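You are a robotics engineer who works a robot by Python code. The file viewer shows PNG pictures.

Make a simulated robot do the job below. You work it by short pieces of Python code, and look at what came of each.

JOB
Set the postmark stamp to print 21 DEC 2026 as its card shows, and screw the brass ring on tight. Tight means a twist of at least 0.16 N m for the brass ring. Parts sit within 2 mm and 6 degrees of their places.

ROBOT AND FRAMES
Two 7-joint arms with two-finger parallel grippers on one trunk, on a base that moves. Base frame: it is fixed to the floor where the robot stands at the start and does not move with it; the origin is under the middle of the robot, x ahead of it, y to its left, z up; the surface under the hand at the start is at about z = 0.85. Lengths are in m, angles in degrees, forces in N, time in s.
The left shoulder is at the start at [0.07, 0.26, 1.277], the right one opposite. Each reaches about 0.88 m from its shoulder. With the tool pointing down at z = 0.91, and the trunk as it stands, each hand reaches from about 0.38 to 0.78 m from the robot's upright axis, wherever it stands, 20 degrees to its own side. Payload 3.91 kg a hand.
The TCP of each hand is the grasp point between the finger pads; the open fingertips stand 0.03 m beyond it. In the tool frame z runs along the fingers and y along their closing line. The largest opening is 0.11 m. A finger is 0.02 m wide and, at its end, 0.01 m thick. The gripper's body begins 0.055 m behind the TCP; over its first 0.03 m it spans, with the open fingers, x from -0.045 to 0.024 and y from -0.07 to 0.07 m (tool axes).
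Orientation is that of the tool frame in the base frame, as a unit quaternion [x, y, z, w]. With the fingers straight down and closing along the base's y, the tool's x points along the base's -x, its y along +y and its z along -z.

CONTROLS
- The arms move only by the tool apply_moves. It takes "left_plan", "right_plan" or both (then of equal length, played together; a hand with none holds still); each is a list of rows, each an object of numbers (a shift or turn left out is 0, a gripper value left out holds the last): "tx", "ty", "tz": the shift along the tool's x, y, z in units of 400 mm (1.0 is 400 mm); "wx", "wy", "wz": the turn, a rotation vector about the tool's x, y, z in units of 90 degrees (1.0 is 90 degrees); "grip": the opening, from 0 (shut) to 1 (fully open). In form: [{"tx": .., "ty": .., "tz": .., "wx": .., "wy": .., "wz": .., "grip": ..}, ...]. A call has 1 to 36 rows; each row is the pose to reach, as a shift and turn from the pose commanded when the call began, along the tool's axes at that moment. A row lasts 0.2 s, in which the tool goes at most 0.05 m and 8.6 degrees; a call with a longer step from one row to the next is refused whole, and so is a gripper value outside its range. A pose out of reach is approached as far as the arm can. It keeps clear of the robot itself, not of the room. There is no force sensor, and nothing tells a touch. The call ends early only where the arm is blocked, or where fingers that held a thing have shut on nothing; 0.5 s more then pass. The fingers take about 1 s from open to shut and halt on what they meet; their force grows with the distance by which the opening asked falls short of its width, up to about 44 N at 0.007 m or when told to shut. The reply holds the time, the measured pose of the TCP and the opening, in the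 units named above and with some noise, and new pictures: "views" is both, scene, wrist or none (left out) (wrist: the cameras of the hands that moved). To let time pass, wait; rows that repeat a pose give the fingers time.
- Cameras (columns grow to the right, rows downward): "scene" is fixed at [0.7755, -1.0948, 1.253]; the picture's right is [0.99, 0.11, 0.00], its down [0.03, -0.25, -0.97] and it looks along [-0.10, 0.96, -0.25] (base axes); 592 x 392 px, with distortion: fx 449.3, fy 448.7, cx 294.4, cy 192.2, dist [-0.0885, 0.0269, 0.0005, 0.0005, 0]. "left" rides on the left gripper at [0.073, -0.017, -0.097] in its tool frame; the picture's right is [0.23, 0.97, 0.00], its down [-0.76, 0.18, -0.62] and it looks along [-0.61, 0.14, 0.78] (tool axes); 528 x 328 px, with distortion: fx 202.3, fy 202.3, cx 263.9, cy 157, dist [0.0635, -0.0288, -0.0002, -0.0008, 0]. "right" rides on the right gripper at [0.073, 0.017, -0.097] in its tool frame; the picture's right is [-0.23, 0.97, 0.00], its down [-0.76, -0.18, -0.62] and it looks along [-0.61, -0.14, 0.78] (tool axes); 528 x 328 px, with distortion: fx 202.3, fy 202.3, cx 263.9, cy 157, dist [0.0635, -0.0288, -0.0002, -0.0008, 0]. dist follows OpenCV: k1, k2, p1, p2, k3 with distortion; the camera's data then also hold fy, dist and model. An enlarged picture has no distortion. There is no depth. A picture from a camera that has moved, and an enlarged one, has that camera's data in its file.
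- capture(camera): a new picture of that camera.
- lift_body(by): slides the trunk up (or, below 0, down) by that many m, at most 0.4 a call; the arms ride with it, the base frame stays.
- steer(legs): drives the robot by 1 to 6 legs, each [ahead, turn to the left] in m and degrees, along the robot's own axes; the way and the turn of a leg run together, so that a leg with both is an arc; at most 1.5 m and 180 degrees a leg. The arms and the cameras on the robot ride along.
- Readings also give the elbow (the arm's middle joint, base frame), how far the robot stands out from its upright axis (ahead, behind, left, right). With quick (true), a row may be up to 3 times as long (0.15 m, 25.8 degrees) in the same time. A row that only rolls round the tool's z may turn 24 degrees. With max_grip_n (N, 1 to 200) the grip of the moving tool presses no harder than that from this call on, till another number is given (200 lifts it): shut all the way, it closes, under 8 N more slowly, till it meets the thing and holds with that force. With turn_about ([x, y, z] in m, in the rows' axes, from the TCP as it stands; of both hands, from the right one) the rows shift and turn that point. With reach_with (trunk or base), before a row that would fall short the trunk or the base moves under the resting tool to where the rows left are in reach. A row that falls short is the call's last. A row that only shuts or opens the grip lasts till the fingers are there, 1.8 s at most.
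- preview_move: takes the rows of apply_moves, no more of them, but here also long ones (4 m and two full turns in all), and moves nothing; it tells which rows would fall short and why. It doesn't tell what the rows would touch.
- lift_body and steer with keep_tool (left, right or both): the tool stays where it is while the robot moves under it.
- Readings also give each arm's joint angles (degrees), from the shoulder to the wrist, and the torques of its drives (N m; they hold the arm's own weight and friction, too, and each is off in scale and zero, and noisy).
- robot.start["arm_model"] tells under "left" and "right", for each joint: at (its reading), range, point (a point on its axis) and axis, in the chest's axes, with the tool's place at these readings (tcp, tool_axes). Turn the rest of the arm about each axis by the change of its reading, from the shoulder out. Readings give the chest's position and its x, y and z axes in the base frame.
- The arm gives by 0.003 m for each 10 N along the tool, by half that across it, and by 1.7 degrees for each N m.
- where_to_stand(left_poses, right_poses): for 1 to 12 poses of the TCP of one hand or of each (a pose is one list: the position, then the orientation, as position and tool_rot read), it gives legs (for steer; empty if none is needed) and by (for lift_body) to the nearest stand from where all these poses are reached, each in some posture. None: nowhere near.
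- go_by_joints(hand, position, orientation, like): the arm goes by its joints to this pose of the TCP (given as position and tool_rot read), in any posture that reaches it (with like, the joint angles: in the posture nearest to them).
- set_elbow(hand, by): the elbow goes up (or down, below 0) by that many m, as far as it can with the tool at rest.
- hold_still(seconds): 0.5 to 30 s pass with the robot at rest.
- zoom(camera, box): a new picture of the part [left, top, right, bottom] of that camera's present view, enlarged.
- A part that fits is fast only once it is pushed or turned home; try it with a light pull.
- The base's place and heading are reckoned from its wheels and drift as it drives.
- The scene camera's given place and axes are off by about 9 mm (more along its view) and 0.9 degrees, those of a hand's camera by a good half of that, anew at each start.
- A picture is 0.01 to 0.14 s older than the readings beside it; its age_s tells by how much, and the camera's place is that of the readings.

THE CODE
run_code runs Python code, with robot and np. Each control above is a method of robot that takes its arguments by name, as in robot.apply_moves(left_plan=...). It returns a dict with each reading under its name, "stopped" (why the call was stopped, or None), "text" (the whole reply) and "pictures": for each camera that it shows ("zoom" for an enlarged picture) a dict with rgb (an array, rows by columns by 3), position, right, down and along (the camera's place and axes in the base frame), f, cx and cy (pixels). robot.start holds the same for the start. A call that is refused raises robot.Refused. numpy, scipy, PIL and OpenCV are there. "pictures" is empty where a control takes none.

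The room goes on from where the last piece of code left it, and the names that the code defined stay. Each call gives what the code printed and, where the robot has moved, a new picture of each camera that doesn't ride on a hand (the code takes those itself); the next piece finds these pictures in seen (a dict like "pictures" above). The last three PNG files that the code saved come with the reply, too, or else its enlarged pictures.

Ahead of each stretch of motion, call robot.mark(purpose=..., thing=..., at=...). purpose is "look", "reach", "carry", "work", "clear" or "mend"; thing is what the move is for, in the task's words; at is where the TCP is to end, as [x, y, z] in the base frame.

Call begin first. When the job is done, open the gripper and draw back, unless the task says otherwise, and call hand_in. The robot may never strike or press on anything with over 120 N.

Request:
begin()

```text
The code runs in /workdir/runs/start0.
t: 0.0
left_position: [0.3119, -0.0546, 1.1953]
left_tool_rot: [0.0, 1.0, 0.0, 0.0]
left_finger_gap: 0.1099
left_joint angles: [134.9, -7.1, -95.9, 116.4, -56.8, 33.9, -138.6]
left_joint torques: [14.85, 6.65, 5.35, -3.31, -0.12, -0.1, -0.01]
left_elbow: [0.3354, 0.1813, 1.5373]
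right_position: [0.3871, -0.4765, 1.205]
right_tool_rot: [0.001, 1.0, 0.001, 0.001]
right_finger_gap: 0.11
right_joint angles: [-13.0, 128.4, 17.4, 117.9, -71.2, 32.7, 134.0]
right_joint torques: [9.57, 9.51, 7.29, -4.51, -0.11, -0.1, 0.35]
right_elbow: [0.1536, -0.5522, 1.5052]
trunk travel left (down, up): [-0.787, 0.153]
robot x, y, heading: [-0.0001, 0.0002, 0.2]
stands out: [0.441, 0.284, 0.323, 0.635]
chest position: [0.0004, -0.0005, 1.2758]
chest axes: [[1.0, 0.0, -0.0001], [0.0, 1.0, 0.0003], [0.0001, -0.0003, 1.0]]
at 0 s; pictures: scene
```

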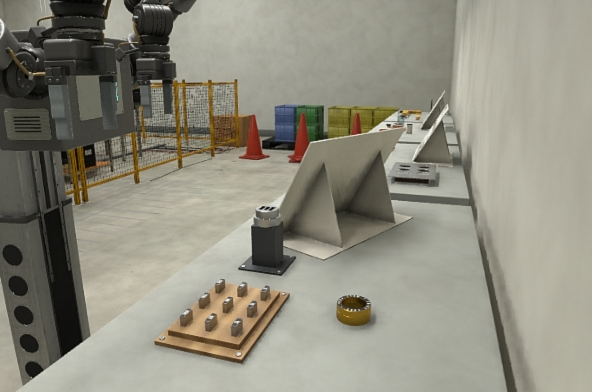

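```python
from PIL import Image
import cv2, json
def save(p,name,scale=1):
    im=Image.fromarray(p['rgb'])
    if scale!=1: im=im.resize((int(im.width*scale),int(im.height*scale)),Image.LANCZOS)
    im.save(name)
print(robot.start.keys())
print(robot.start['arm_model'])
r=robot.zoom(camera='scene',box=[140,190,400,370]); p=r['pictures']['zoom']; print({k:v for k,v in p.items() if k!='rgb'},p['rgb'].shape); save(p,'z.png')
r=robot.capture(camera='left'); p=r['pictures']['left']; print({k:v for k,v in p.items() if k!='rgb'});save(p,'l.png',2)
r=robot.capture(camera='right'); p=r['pictures']['right']; print({k:v for k,v in p.items() if k!='rgb'});save(p,'r.png',2)
```

```text
dict_keys(['stopped', 'text', 't', 'left_position', 'left_tool_rot', 'left_finger_gap', 'left_joint angles', 'left_joint torques', 'left_elbow', 'right_position', 'right_tool_rot', 'right_finger_gap', 'right_joint angles', 'right_joint torques', 'right_elbow', 'trunk travel left (down, up)', 'robot x, y, heading', 'stands out', 'chest position', 'chest axes', 'pictures', 'arm_model'])
{'left': {'at': [134.95, -7.09, -95.92, 116.36, -56.83, 33.88, -138.58], 'range': [[-66.0, 170.0], [-23.0, 147.0], [-147.0, 147.0], [2.0, 144.0], [-84.0, 84.0], [-115.0, 115.0], [-172.0, 172.0]], 'point': [[0.0698, 0.1881, 0.0], [0.0698, 0.2605, 0.0], [0.1496, 0.2465, 0.0796], [0.3351, 0.1832, 0.2604], [0.2792, -0.0263, 0.1723], [0.3116, -0.0549, 0.1079], [0.3116, -0.0549, 0.0529]], 'axis': [[0.0, -1.0, 0.0003], [-0.7066, 0.0002, 0.7076], [-0.7022, 0.1232, -0.7012], [0.7118, 0.1021, -0.6949], [-0.623, 0.5487, -0.5575], [0.661, 0.7504, -0.0001], [0.0, 0.0001, 1.0]], 'slides': [False, False, False, False, False, False, False], 'tcp': [0.3116, -0.0549, -0.0821], 'tool_axes': [[-1.0, -0.0008, 0.0], [-0.0008, 1.0, -0.0001],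 [0.0, -0.0001, -1.0]]}, 'right': {'at': [-13.03, 128.38, 17.4, 117.93, -71.16, 32.73, 133.96], 'range': [[-66.0, 170.0], [-23.0, 147.0], [-147.0, 147.0], [2.0, 144.0], [-84.0, 84.0], [-115.0, 115.0], [-172.0, 172.0]], 'point': [[0.0698, -0.1875, 0.0001], [0.0698, -0.2598, 0.0001], [0.0857, -0.3488, 0.0688], [0.1532, -0.5507, 0.2295], [0.3576, -0.4462, 0.1832], [0.3867, -0.4764, 0.118], [0.3867, -0.4764, 0.063]], 'axis': [[0.0, -1.0, 0.0003], [-0.9743, 0.0001, 0.2253], [0.1399, -0.7838, 0.6051], [-0.1228, 0.5927, 0.796], [0.5838, -0.6055, 0.5408], [0.7199, 0.6941, 0.0], [0.0002, -0.0002, -1.0]], 'slides': [False, False, False, False, False, False, False], 'tcp': [0.3867, -0.4764, -0.072], 'tool_axes': [[-1.0, 0.0001, -0.0002], [0.0001, 1.0, -0.0002], [0.0002, -0.0002, -1.0]]}}
{'position': array([ 0.7755, -1.0948,  1.253 ]), 'right': array([0.9942, 0.1075, 0.    ]), 'down': array([ 0.0267, -0.2472, -0.9686]), 'along': array([-0.1042,  0.963 , -0.2487]), 'f': 956.3, 'cx': 350.0, 'cy': 4.7, 'age_s': 0.087} (393, 592, 3)
{'position': array([ 0.2391, -0.0747,  1.2921]), 'right': array([-2.274e-01,  9.738e-01,  6.000e-04]), 'down': array([0.7622, 0.1776, 0.6226]), 'along': array([ 0.6061,  0.1421, -0.7826]), 'f': 202.3, 'cx': 263.9, 'cy': 157.0, 'fy': 202.3, 'dist': array([ 0.0635, -0.0288, -0.0002, -0.0008,  0.    ]), 'model': 'radial', 'age_s': 0.085}
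{'position': array([ 0.3145, -0.461 ,  1.3002]), 'right': array([0.2254, 0.9742, 0.001 ]), 'down': array([ 0.7621, -0.177 ,  0.6229]), 'along': array([ 0.607 , -0.1397, -0.7823]), 'f': 202.3, 'cx': 263.9, 'cy': 157.0, 'fy': 202.3, 'dist': array([ 0.0635, -0.0288, -0.0002, -0.0008,  0.    ]), 'model': 'radial', 'age_s': 0.072}
at 0 s; pictures: z.png, l.png, r.png
```

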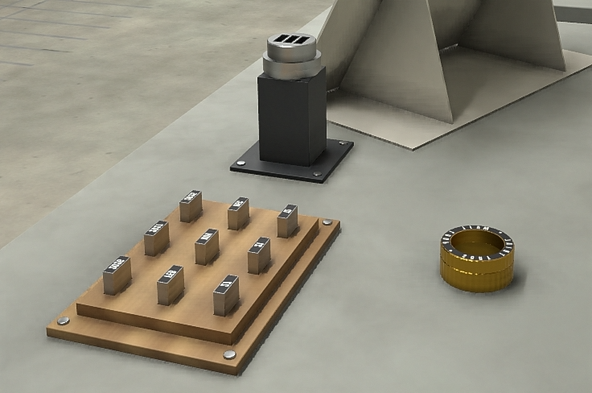

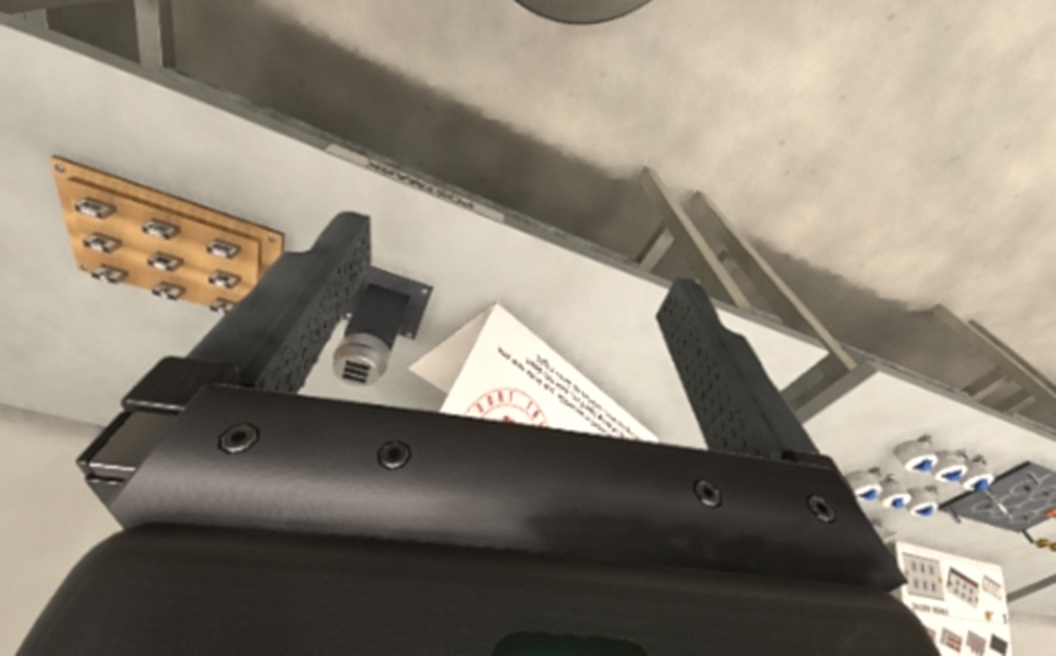

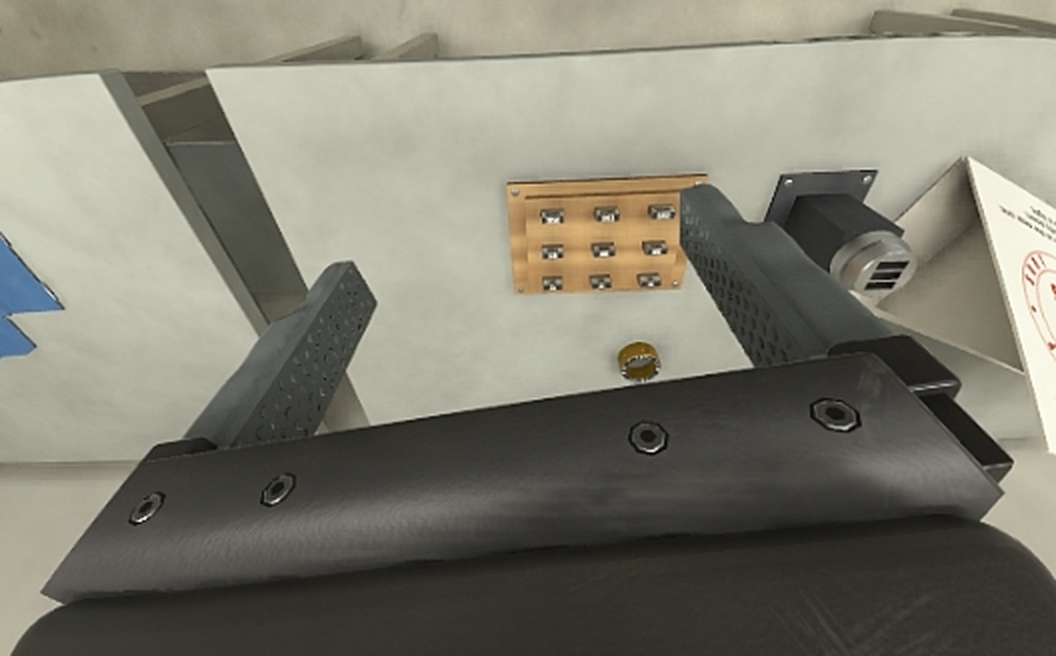

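```python
def zoom(cam,box,name,rot=False,scale=1):
    r=robot.zoom(camera=cam,box=box); p=r['pictures']['zoom']
    im=Image.fromarray(p['rgb'])
    if rot: im=im.rotate(180)
    if scale!=1: im=im.resize((int(im.width*scale),int(im.height*scale)),Image.LANCZOS)
    im.save(name); return p
p=zoom('left',[200,140,340,230],'a.png',True,2)
p=zoom('right',[255,85,355,150],'b.png',True,2)
p=zoom('right',[440,70,528,230],'c.png',True,2)
```

```text
at 0 s; pictures: a.png, b.png, c.png
```

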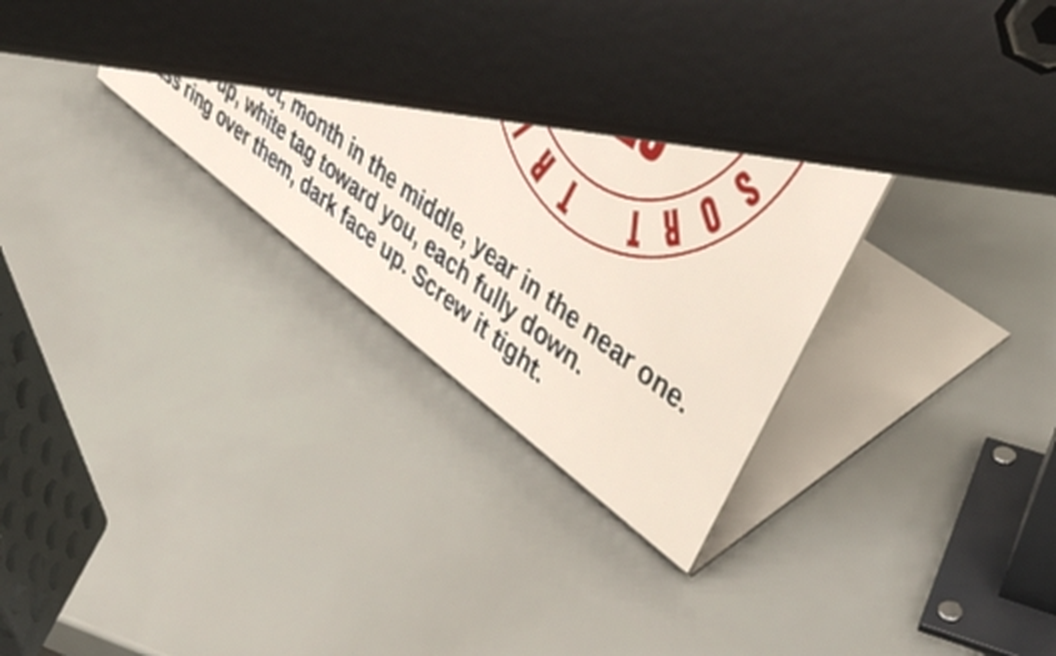

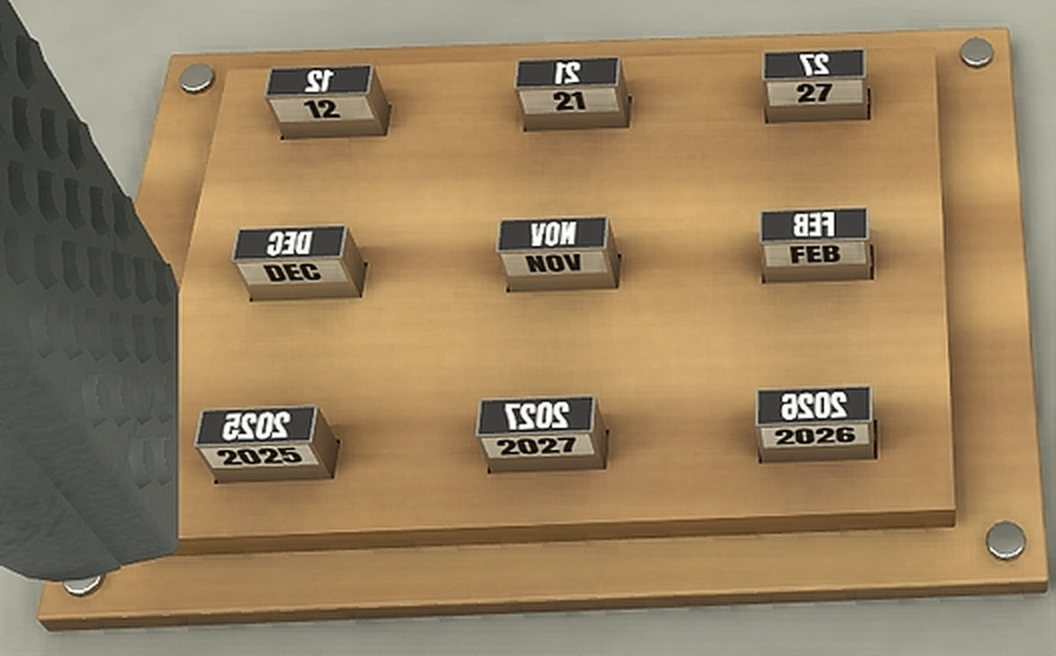

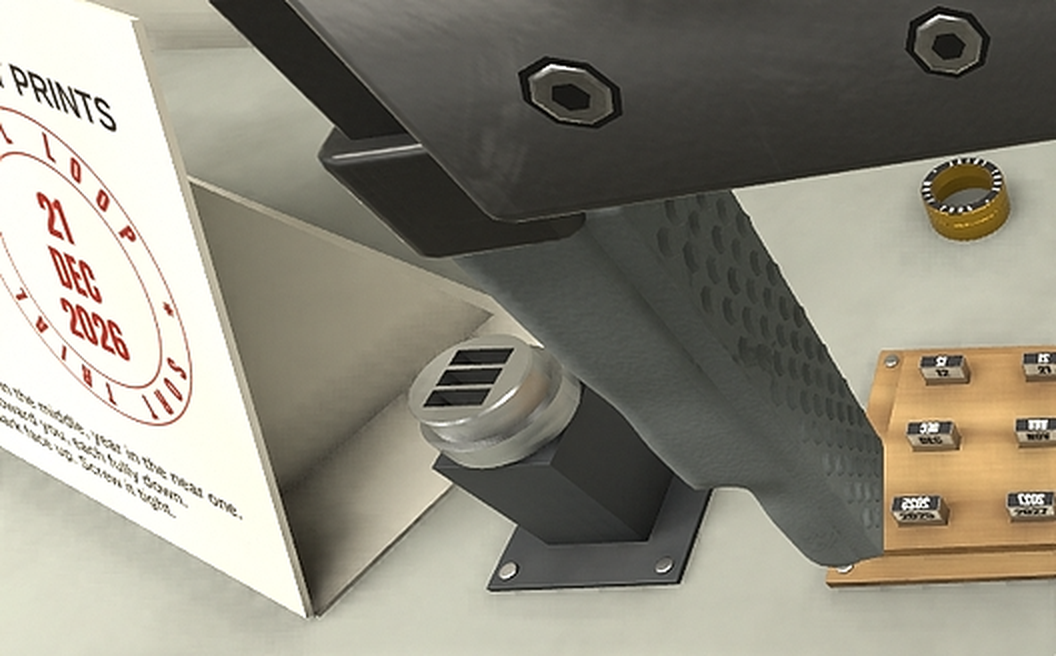

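```python
zs_stamp=zoom('scene',[225,195,315,280],'a.png',False,2)
zs_rack=zoom('scene',[170,270,280,343],'b.png',False,2)
zs_ring=zoom('scene',[310,280,400,340],'c.png',False,2)
for p in (zs_stamp,zs_rack,zs_ring): print({k:v for k,v in p.items() if k!='rgb'},p['rgb'].shape)
```

```text
{'position': array([ 0.7755, -1.0948,  1.253 ]), 'right': array([0.9942, 0.1075, 0.    ]), 'down': array([ 0.0267, -0.2472, -0.9686]), 'along': array([-0.1042,  0.963 , -0.2487]), 'f': 2060.7, 'cx': 408.5, 'cy': -12.9, 'age_s': 0.087} (393, 592, 3)
{'position': array([ 0.7755, -1.0948,  1.253 ]), 'right': array([0.9942, 0.1075, 0.    ]), 'down': array([ 0.0267, -0.2472, -0.9686]), 'along': array([-0.1042,  0.963 , -0.2487]), 'f': 2339.8, 'cx': 663.0, 'cy': -406.7, 'age_s': 0.087} (393, 592, 3)
{'position': array([ 0.7755, -1.0948,  1.253 ]), 'right': array([0.9942, 0.1075, 0.    ]), 'down': array([ 0.0267, -0.2472, -0.9686]), 'along': array([-0.1042,  0.963 , -0.2487]), 'f': 2855.3, 'cx': -93.9, 'cy': -560.6, 'age_s': 0.087} (393, 592, 3)
at 0 s; pictures: a.png, b.png, c.png
```

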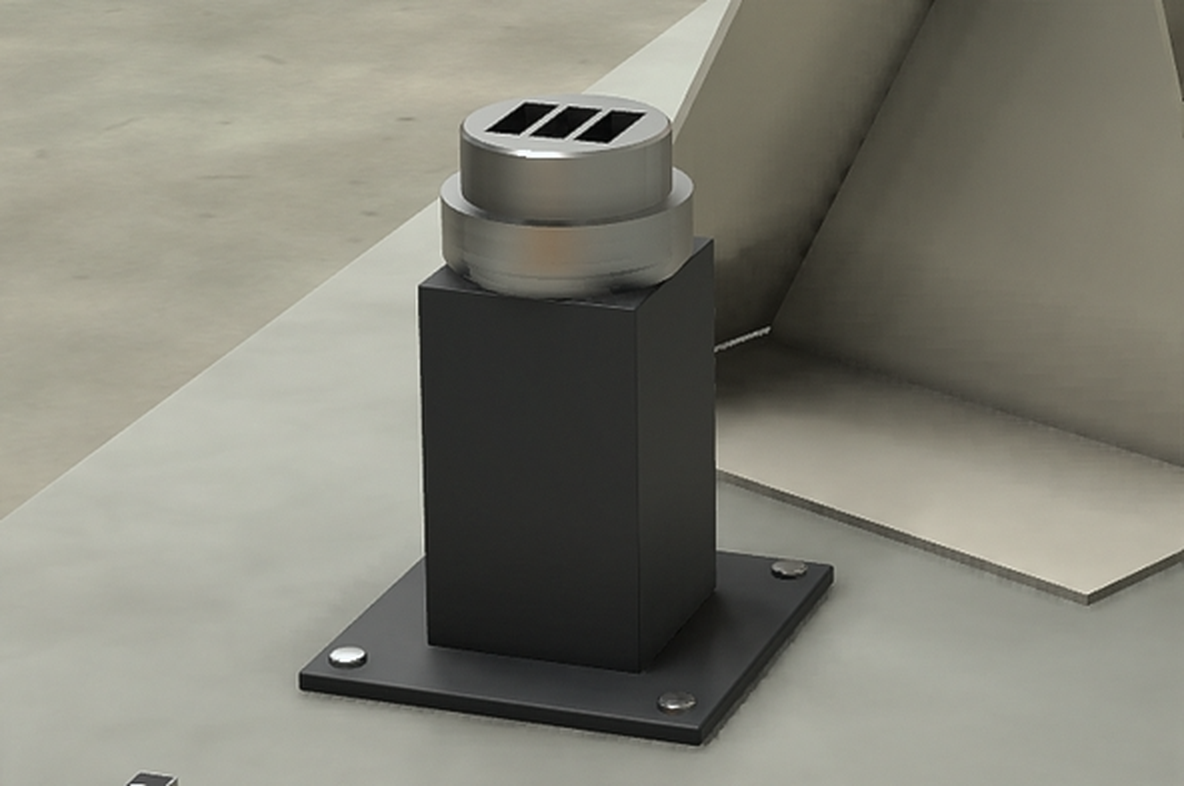

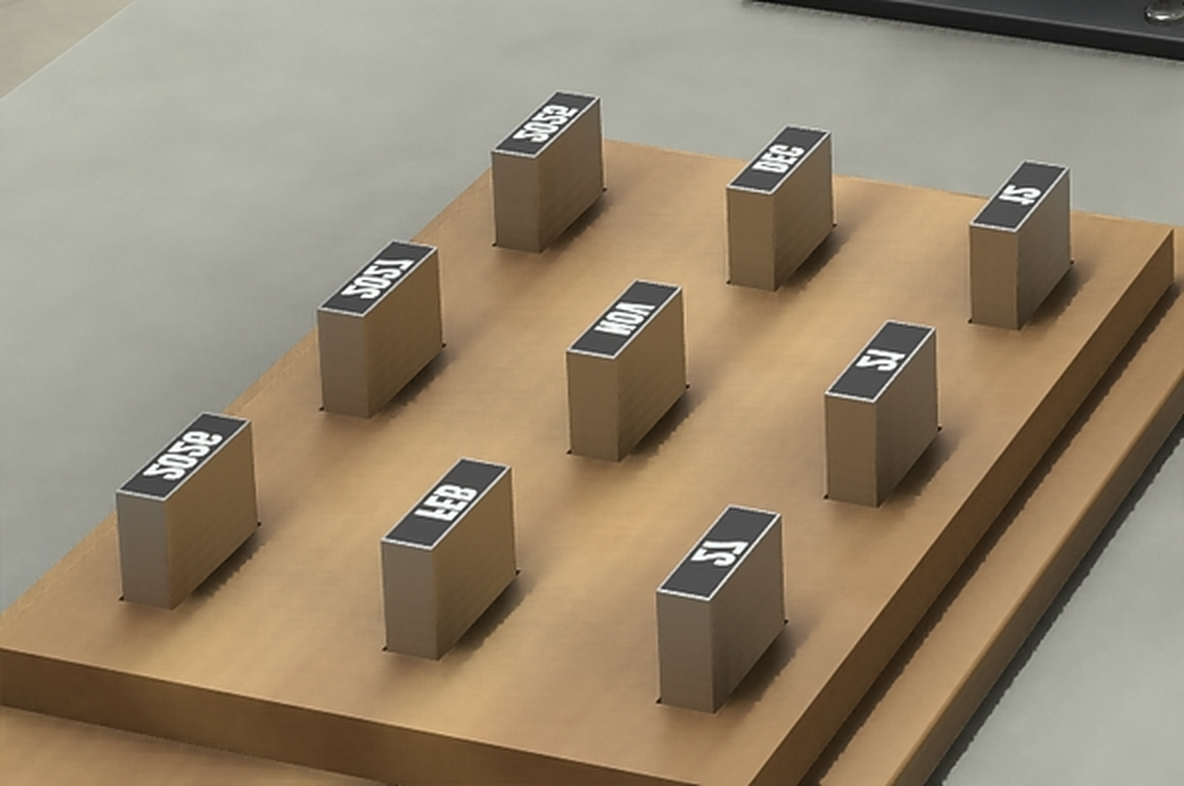

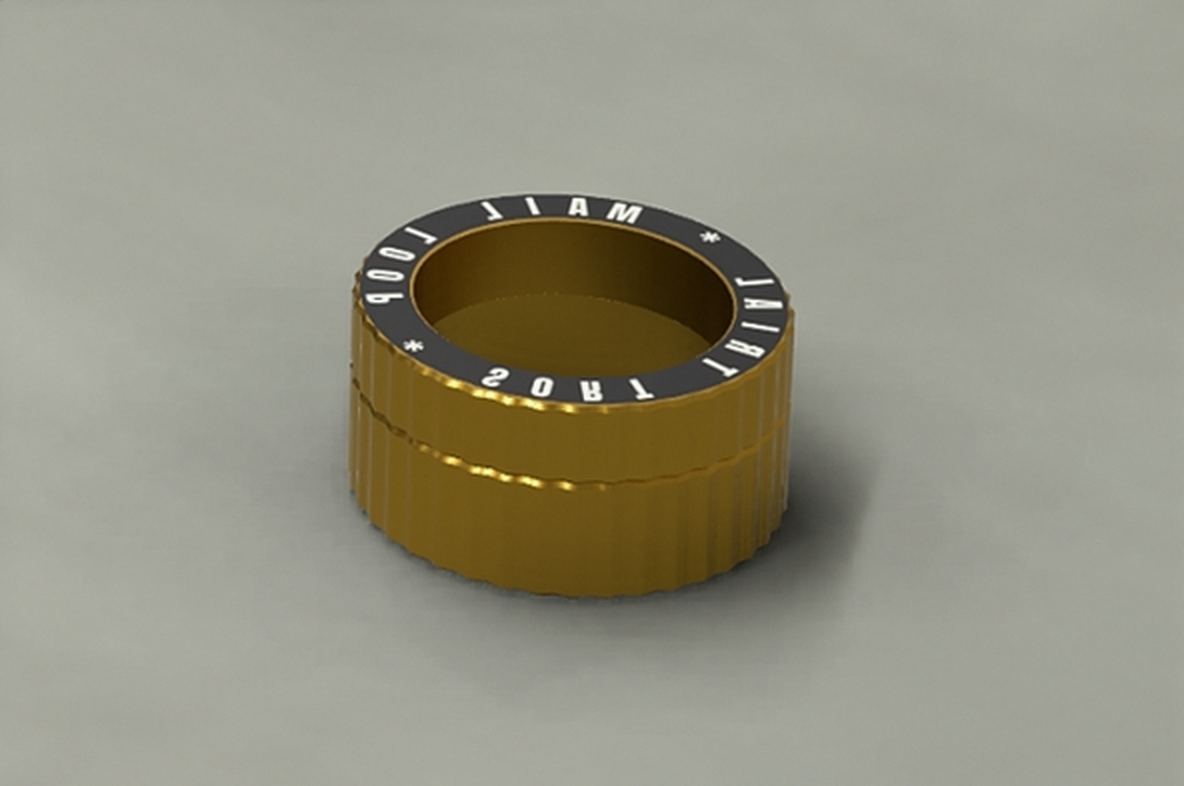

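```python
from scipy.spatial.transform import Rotation as Rot
from scipy.optimize import least_squares
def Z(cam,box):
    r=robot.zoom(camera=cam,box=list(box)); p=dict(r['pictures']['zoom']); p['cam']=cam
    p['r']={k:v for k,v in r.items() if k!='pictures'}
    return p
def Zc(cam,u,v,k=6):
    W,H=(592,392) if cam=='scene' else (528,328)
    w,h=W/k,H/k
    l=min(max(u-w/2,0),W-w); t=min(max(v-h/2,0),H-h)
    return Z(cam,[int(round(l)),int(round(t)),int(round(l+w)),int(round(t+h))])
def show(p,name,scale=2,crop=None,pts=None,grid=False):
    a=p['rgb']
    x0=y0=0
    if crop: x0,y0,x1,y1=crop; a=a[y0:y1,x0:x1]
    a=cv2.resize(a,None,fx=scale,fy=scale,interpolation=cv2.INTER_CUBIC)
    if pts is not None:
        for q in pts:
            c=(int(round((q[0]-x0+.5)*scale-.5)),int(round((q[1]-y0+.5)*scale-.5)))
            cv2.drawMarker(a,c,(255,0,0),cv2.MARKER_CROSS,9,1)
    Image.fromarray(a).save(name)
def ray(p,u,v):
    d=p['along']+p['right']*(u-p['cx'])/p['f']+p['down']*(v-p['cy'])/p['f']
    return np.array(p['position']),d/np.linalg.norm(d)
def onz(p,u,v,z):
    o,d=ray(p,u,v); return o+d*(z-o[2])/d[2]
def proj(p,X):
    X=np.asarray(X)-p['position']; zz=X@p['along']
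    return np.stack([p['cx']+p['f']*(X@p['right'])/zz,p['cy']+p['f']*(X@p['down'])/zz],-1)
def tri(obs):
    A=np.zeros((3,3));b=np.zeros(3);R=[]
    for p,u,v in obs:
        o,d=ray(p,u,v);M=np.eye(3)-np.outer(d,d);A+=M;b+=M@o;R.append((o,M))
    X=np.linalg.solve(A,b)
    return X,[np.linalg.norm(M@(X-o)) for o,M in R]
R0_rack=Zc('right',303,118,4.8); R0_st=Zc('right',422,116,4.5); L0_st=Zc('left',190,163,5)
show(R0_rack,'a.png');show(R0_st,'b.png');show(L0_st,'c.png')
print(R0_rack['r'])
```

```text
{'stopped': None, 'text': '4.85 times; it has an f, cx and cy of its own', '4.85 times; it has an f, cx and cy of its own': ''}
at 0 s; pictures: a.png, b.png, c.png
```

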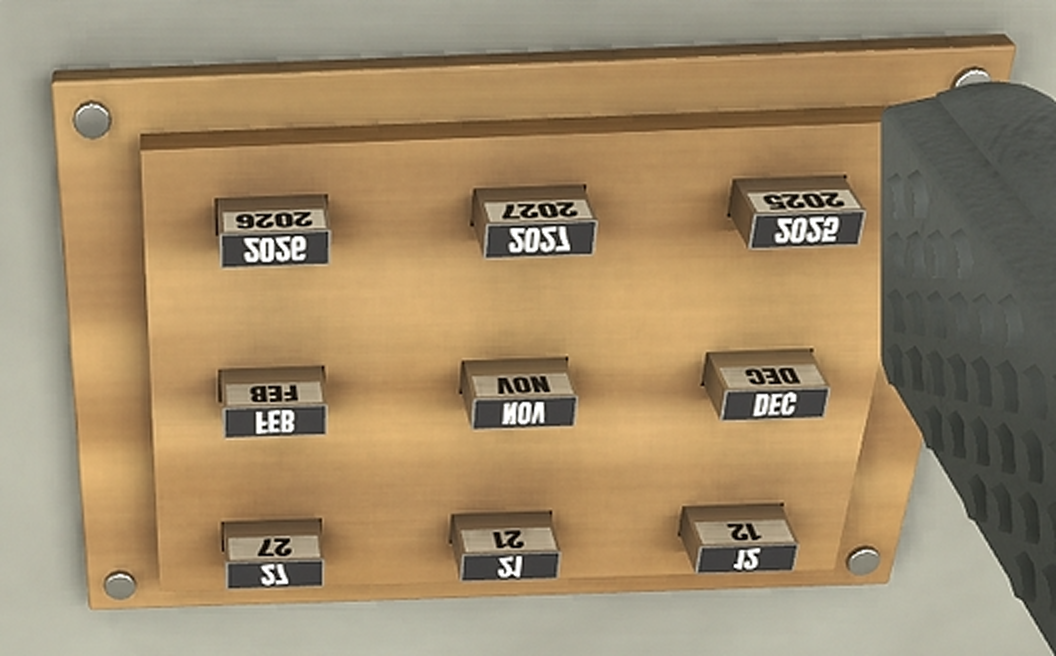

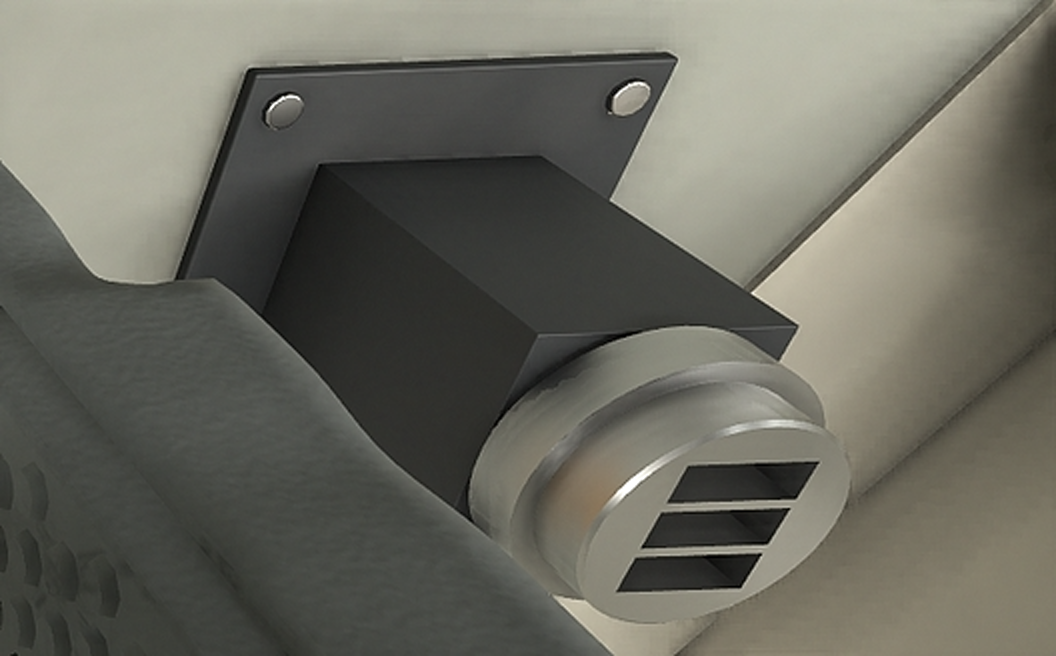

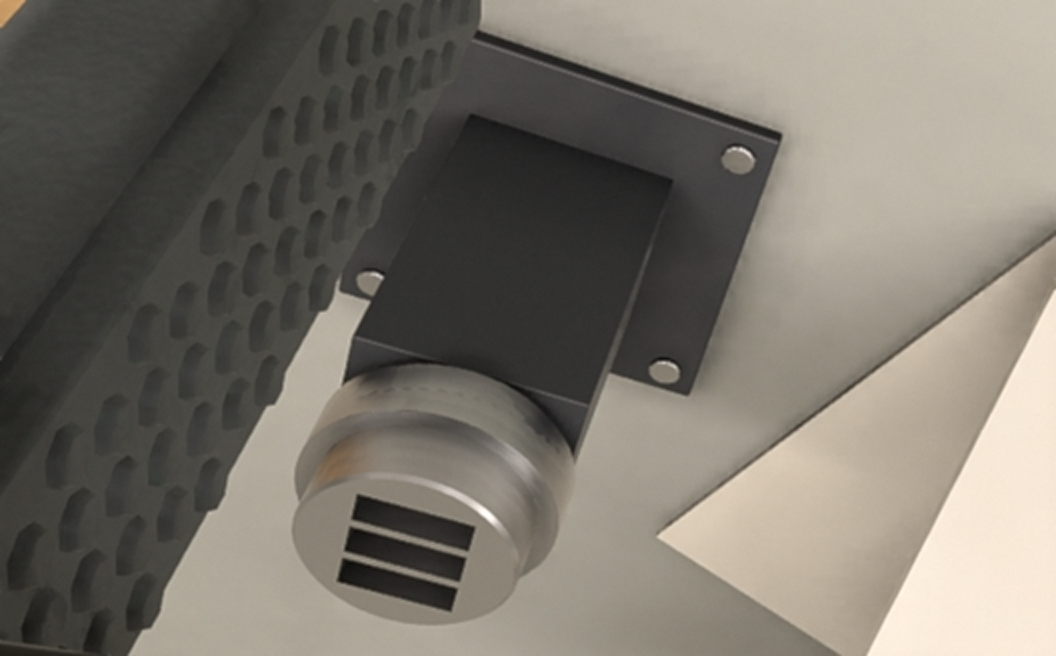

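```python
def d2(U,V,s=2): return ((U+.5)/s-.5,(V+.5)/s-.5)
OBS=[]
def add(p,d,s=2):
    for k,(U,V) in d.items(): OBS.append((p,k,*d2(U,V,s)))
add(R0_st,dict(sNR=(687,466),sNL=(819,461),sFR=(616,592),sFL=(743,587),cNR=(538,335),cNL=(798,325),bNR=(285,112),bNL=(631,99)))
add(L0_st,dict(sNR=(357,493),sNL=(476,526),sFR=(337,581),sFL=(453,612),cNR=(355,337),cNL=(588,405),bNL=(738,160),bFL=(664,372),bFR=(370,283)))
add(zs_stamp,dict(sNR=(484,132),sNL=(524,101),sFR=(609,144),sFL=(646,112),cNR=(419,286),bNR=(347,655),bFR=(676,700),bFL=(789,567)))
add(R0_rack,{'2026':(274.5,249),'2027':(540,239),'2025':(805.5,229),'FEB':(275,421),'NOV':(524,413),'DEC':(774,404),'27':(275,573),'21':(510,566),'12':(746,558)})
add(zs_rack,{'2026':(183,456),'2027':(379,279),'2025':(546,124),'FEB':(447,504),'NOV':(625,319),'DEC':(779,159),'27':(720,553),'21':(881,361),'12':(1020,196)})
for p in (zs_stamp,zs_rack,zs_ring): p['cam']='scene'
names=sorted({o[1] for o in OBS})
for n in names:
    X,e=tri([(p,u,v) for p,k,u,v in OBS if k==n]); print(n,X.round(4),(np.array(e)*1e3).round(1))
L0_rack=Zc('left',82,120,4); show(L0_rack,'a.png')
R0_ring=Zc('right',319,178,6); show(R0_ring,'b.png')
```

```text
12 [ 0.638  -0.3714  0.8795] [8.4 8.4]
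2025 [ 0.5482 -0.3533  0.8796] [9.5 9.5]
2026 [ 0.5237 -0.474   0.8819] [9.3 9.3]
2027 [ 0.5361 -0.4136  0.8805] [9.4 9.4]
21 [ 0.6257 -0.4318  0.8805] [8.4 8.4]
27 [ 0.6134 -0.4919  0.8812] [8.4 8.4]
DEC [ 0.5932 -0.3624  0.8797] [8.9 8.9]
FEB [ 0.5687 -0.4829  0.8815] [8.8 8.8]
NOV [ 0.581  -0.4228  0.8806] [8.8 8.8]
bFL [ 0.6619 -0.1508  0.8535] [5.8 5.8]
bFR [ 0.6454 -0.2326  0.8545] [5.4 5.4]
bNL [ 0.5661 -0.1368  0.8564] [4.3 4.3]
bNR [ 0.5602 -0.2081  0.8474] [9.5 9.5]
cNL [ 0.5777 -0.153   0.9441] [3.9 3.9]
cNR [ 0.5772 -0.2024  0.9402] [9.3 3.7 9.7]
sFL [ 0.6269 -0.1707  0.9745] [8.5 4.1 9.1]
sFR [ 0.6222 -0.1966  0.9743] [8.3 4.  9. ]
sNL [ 0.5962 -0.1652  0.9747] [8.8 4.2 9.5]
sNR [ 0.5914 -0.1908  0.9746] [8.7 4.  9.4]
at 0 s; pictures: a.png, b.png
```

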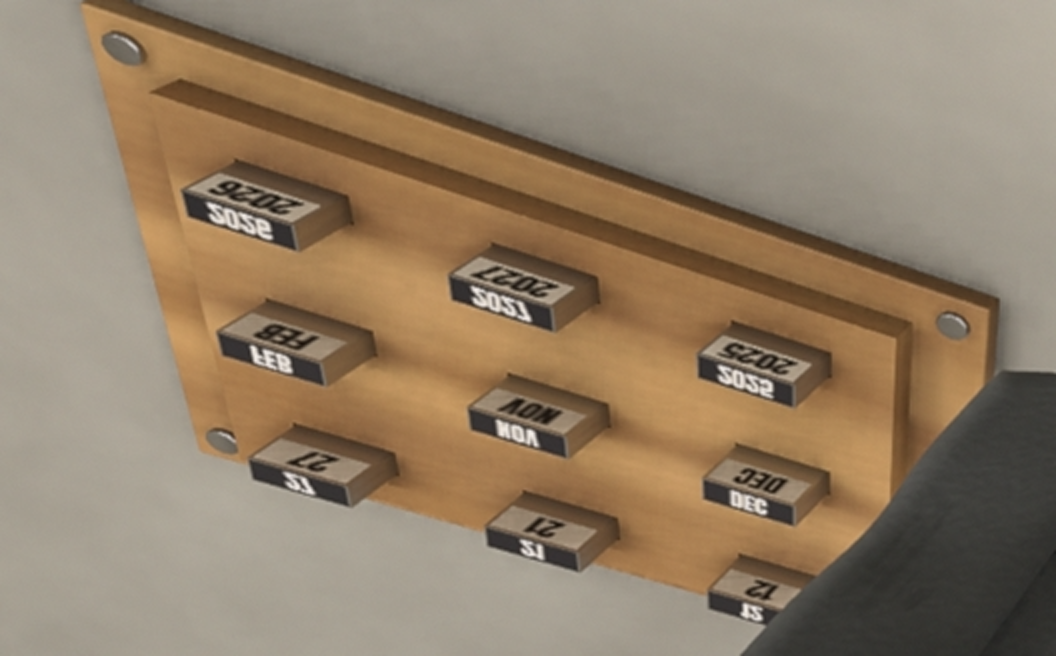

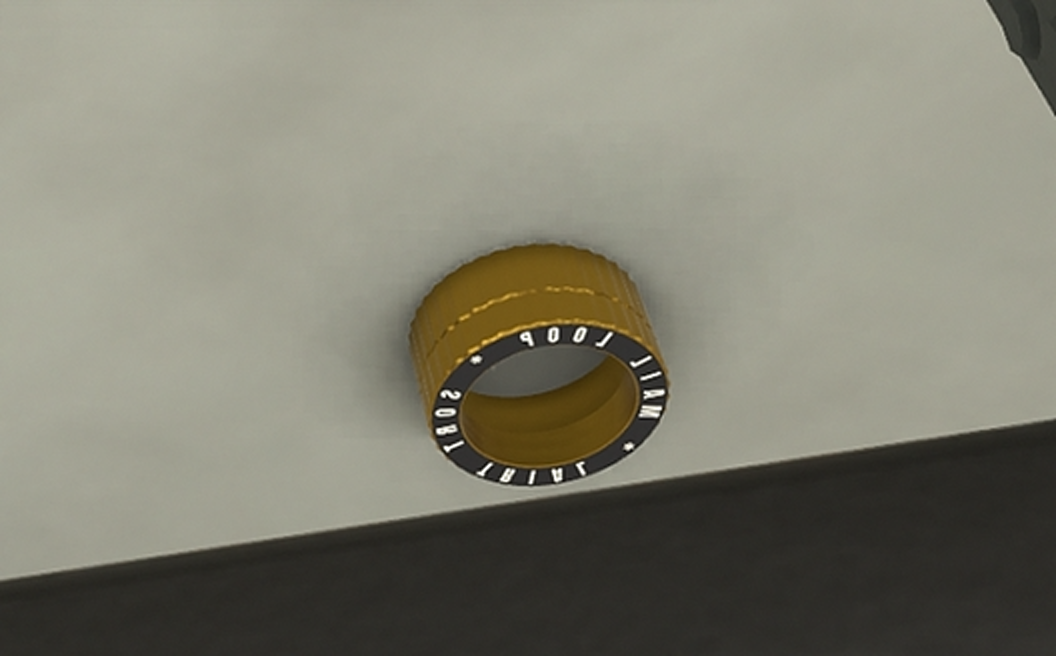

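```python
add(L0_rack,{'2026':(241,220),'2027':(503,304),'2025':(747,382),'FEB':(272,360),'NOV':(518,434),'DEC':(749,503),'27':(299,483),'21':(534,549)})
add(L0_rack,dict(rNR=(122,49),rNL=(952,326),rFR=(221,441)))
add(R0_rack,dict(rNR=(92,121),rFR=(120,586),rFL=(864,562)))
add(R0_ring,dict(star1=(476,359),star2=(629,447)))
add(zs_ring,dict(star1=(413,346),star2=(710,237)))
def corr(p,c):
    q=dict(p); M=np.stack([p['right'],p['down'],p['along']],1)
    U,_,Vt=np.linalg.svd(M); M=U@Vt
    q['position']=np.array(p['position'])+M@c[:3]
    M2=M@Rot.from_rotvec(c[3:6]).as_matrix()
    q['right'],q['down'],q['along']=M2.T
    return q
cams=['scene','left','right']
def BA(verbose=True):
    names=sorted({o[1] for o in OBS})
    X0=np.array([tri([(p,u,v) for p,k,u,v in OBS if k==n])[0] for n in names])
    def res(x):
        C=dict(zip(cams,x[:18].reshape(3,6))); P=dict(zip(names,x[18:].reshape(-1,3)))
        out=[];cache={}
        for p,k,u,v in OBS:
            if id(p) not in cache: cache[id(p)]=corr(p,C[p['cam']])
            out+=list((proj(cache[id(p)],P[k])-[u,v])/0.7)
        for c in cams:
            s=1 if c=='scene' else .55
            out+=list(C[c][:3]/(np.array([.005,.005,.008])*s))+list(C[c][3:]/np.radians(.55*s))
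        for grp in (['2026','2027','2025','FEB','NOV','DEC','27','21','12'],['sNR','sNL','sFR','sFL'],['bNR','bNL','bFR','bFL']):
            zs=np.array([P[g][2] for g in grp]); out+=list((zs-zs.mean())/.0001)
        return np.array(out)
    x0=np.r_[np.zeros(18),X0.ravel()]
    s=least_squares(res,x0,x_scale=1e-3)
    C=dict(zip(cams,s.x[:18].reshape(3,6))); P=dict(zip(names,s.x[18:].reshape(-1,3)))
    if verbose:
        print('rms',np.sqrt(np.mean(s.fun[:2*len(OBS)]**2))*.7)
        for c in cams: print(c,(C[c][:3]*1e3).round(1),np.degrees(C[c][3:]).round(2))
        for n in names: print(n,P[n].round(4))
    return C,P
OBS=[o for o in OBS if sum(q[1]==o[1] for q in OBS)>1]
C,P=BA()
for a,b in (('2026','2025'),('27','12'),('2026','27'),('2025','12'),('sNR','sNL'),('sNR','sFR'),('sFR','sFL'),('bNR','bNL'),('bNR','bFR'),('cNR','cNL')):
    d=P[b]-P[a]; print(a,b,np.linalg.norm(d).round(4),np.degrees(np.arctan2(d[1],d[0])).round(2))
```

```text
rms 0.18469521542220135
scene [-2.7  0.7 -4.2] [-0.16 -0.8  -0.17]
left [-0.1 -3.5 -4.3] [-0.07 -0.01  0.32]
right [2.6 3.6 4.4] [-0.04 -0.11  0.09]
12 [ 0.6314 -0.3767  0.8835]
2025 [ 0.5427 -0.3594  0.8835]
2026 [ 0.5197 -0.4779  0.8836]
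2027 [ 0.5314 -0.4186  0.8835]
21 [ 0.6199 -0.4357  0.8835]
27 [ 0.6085 -0.4951  0.8835]
DEC [ 0.5871 -0.3681  0.8836]
FEB [ 0.5642 -0.4865  0.8835]
NOV [ 0.5757 -0.4273  0.8836]
bFL [ 0.65  -0.154  0.854]
bFR [ 0.6343 -0.2355  0.854 ]
bNL [ 0.569  -0.1382  0.854 ]
bNR [ 0.5534 -0.2191  0.854 ]
cNL [ 0.5802 -0.1552  0.9426]
cNR [ 0.5705 -0.2075  0.9424]
rFR [ 0.6209 -0.5395  0.8573]
rNR [ 0.4912 -0.5144  0.8571]
sFL [ 0.6192 -0.1764  0.977 ]
sFR [ 0.6145 -0.202   0.9769]
sNL [ 0.5889 -0.1709  0.977 ]
sNR [ 0.5842 -0.1963  0.977 ]
star1 [ 0.7689 -0.4124  0.8757]
star2 [ 0.8087 -0.3775  0.8758]
2026 2025 0.1207 79.0
27 12 0.1206 79.06
2026 27 0.0904 -10.97
2025 12 0.0903 -11.02
sNR sNL 0.0258 79.47
sNR sFR 0.0309 -10.69
sFR sFL 0.026 79.74
bNR bNL 0.0824 79.07
bNR bFR 0.0825 -11.45
cNR cNL 0.0532 79.46
at 0 s; pictures: none, as the robot has not moved
```

```python
S0_f=Zc('scene',85,110,4); show(S0_f,'a.png')
R0_f1=Zc('right',165,150,5); show(R0_f1,'b.png')
R0_f2=Zc('right',362,115,5); show(R0_f2,'c.png')
```

```text
at 0 s; pictures: a.png, b.png, c.png
```

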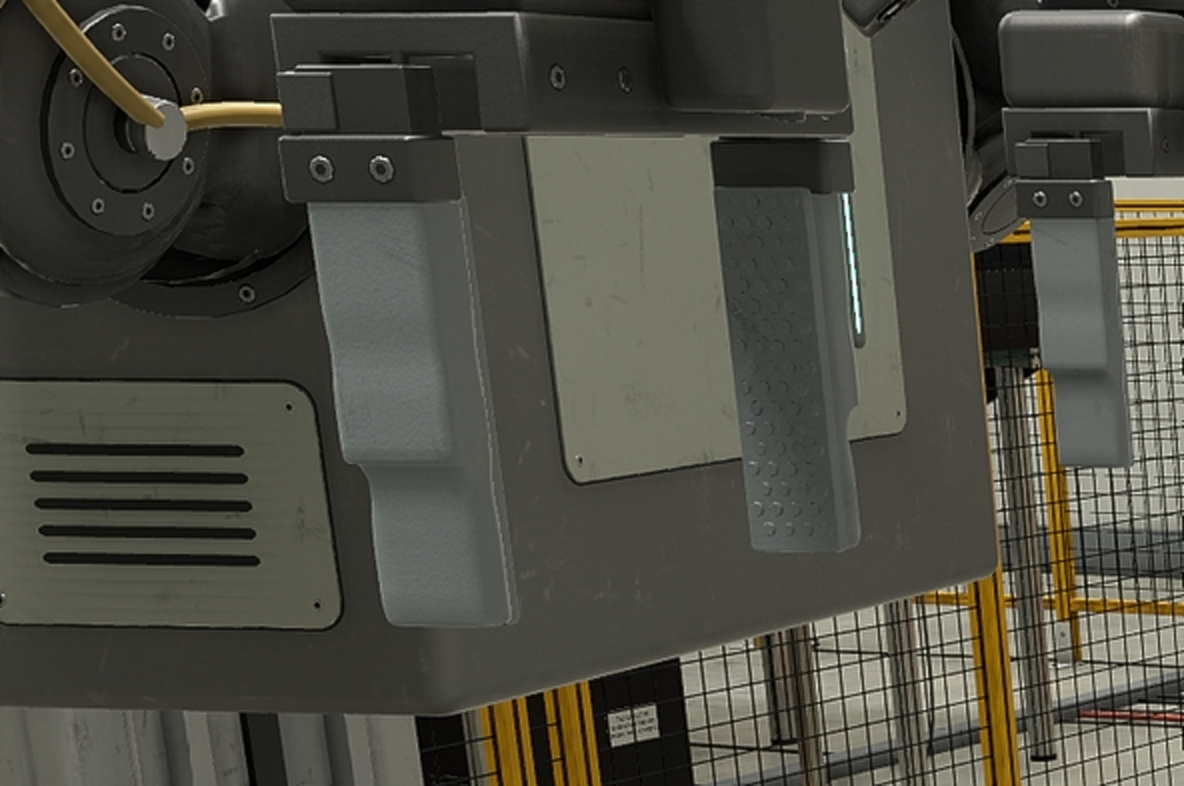

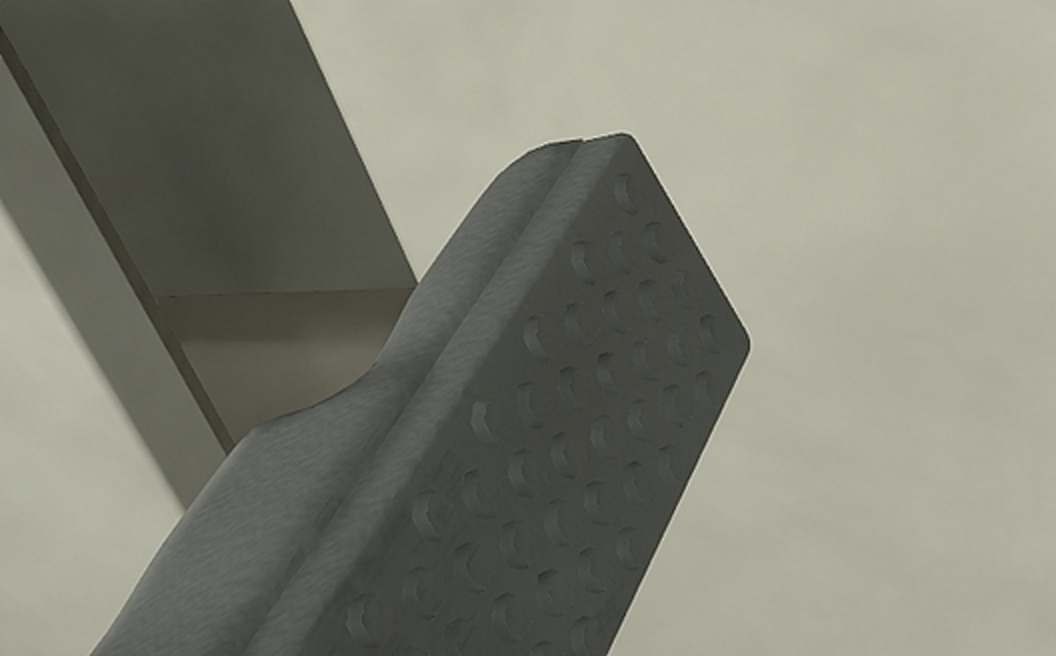

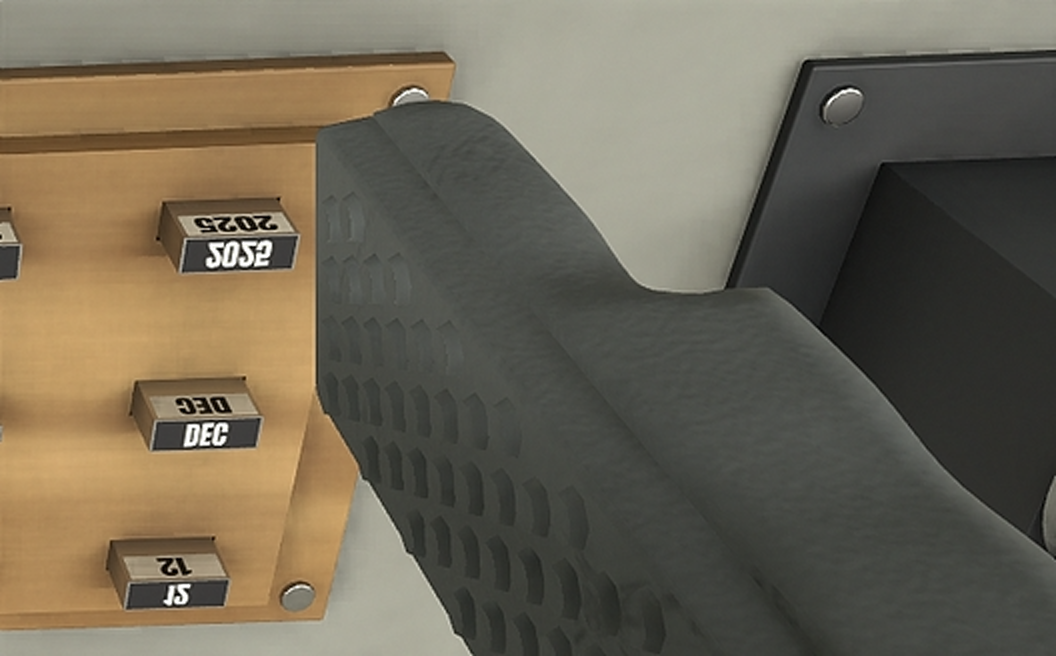

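```python
for i in range(4):
    r=robot.capture(camera='right'); p=r['pictures']['right']; print(p['position'],p['right'],p['along'])
print({k:v for k,v in r.items() if k!='pictures'})
for p in (R0_rack,R0_st,R0_f1,R0_f2): print(p['position'],p['right'],p['along'],p['f'],p['cx'],p['cy'])
tp=np.array(robot.start['right_position']); tR=Rot.from_quat(robot.start['right_tool_rot'])
for p,X,uv in ((R0_f1,(.01,-.055,.03),(629,129)),(R0_f1,(-.01,-.055,.03),(753,344)),(R0_f2,(.01,.055,.03),(317,126)),(R0_f2,(-.01,.055,.03),(316,392))):
    W=tp+tR.apply(X); print(proj(p,W)*2,proj(corr(p,C['right']),W)*2,uv)
print(tR.inv().apply(R0_f1['position']-tp))
q=corr(S0_f,C['scene'])
pts=[proj(q,tp+tR.apply((x,y,.03))) for x in (-.01,.01) for y in (-.065,-.055,.055,.065)]
show(S0_f,'a.png',pts=pts)
import inspect
print([m for m in dir(robot) if not m.startswith('_')])
```

```text
[ 0.3145 -0.461   1.3002] [0.2254 0.9742 0.001 ] [ 0.607  -0.1397 -0.7823]
[ 0.3145 -0.461   1.3002] [0.2254 0.9742 0.001 ] [ 0.607  -0.1397 -0.7823]
[ 0.3145 -0.461   1.3002] [0.2254 0.9742 0.001 ] [ 0.607  -0.1397 -0.7823]
[ 0.3145 -0.461   1.3002] [0.2254 0.9742 0.001 ] [ 0.607  -0.1397 -0.7823]
{'stopped': None, 'text': 'taken', 'taken': ''}
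[ 0.3145 -0.461   1.3002] [0.2254 0.9742 0.001 ] [ 0.607  -0.1397 -0.7823] 980.6 76.9 351.7
[ 0.3145 -0.461   1.3002] [0.2254 0.9742 0.001 ] [ 0.607  -0.1397 -0.7823] 938.5 -449.8 350.6
[ 0.3145 -0.461   1.3002] [0.2254 0.9742 0.001 ] [ 0.607  -0.1397 -0.7823] 1010.8 747.3 198.8
[ 0.3145 -0.461   1.3002] [0.2254 0.9742 0.001 ] [ 0.607  -0.1397 -0.7823] 1014.9 -218.4 372.1
[737.39708708 149.0193015 ] [681.05746276  89.72638125] (629, 129)
[852.65976787 363.55423605] [804.65510146 314.74542957] (753, 344)
[381.40097119 166.91271241] [372.49767375  85.19066291] (317, 126)
[375.50370679 433.44252212] [367.87887311 367.39552773] (316, 392)
[ 0.07244053  0.01554547 -0.095314  ]
['Refused', 'start']
at 0 s; pictures: a.png
```

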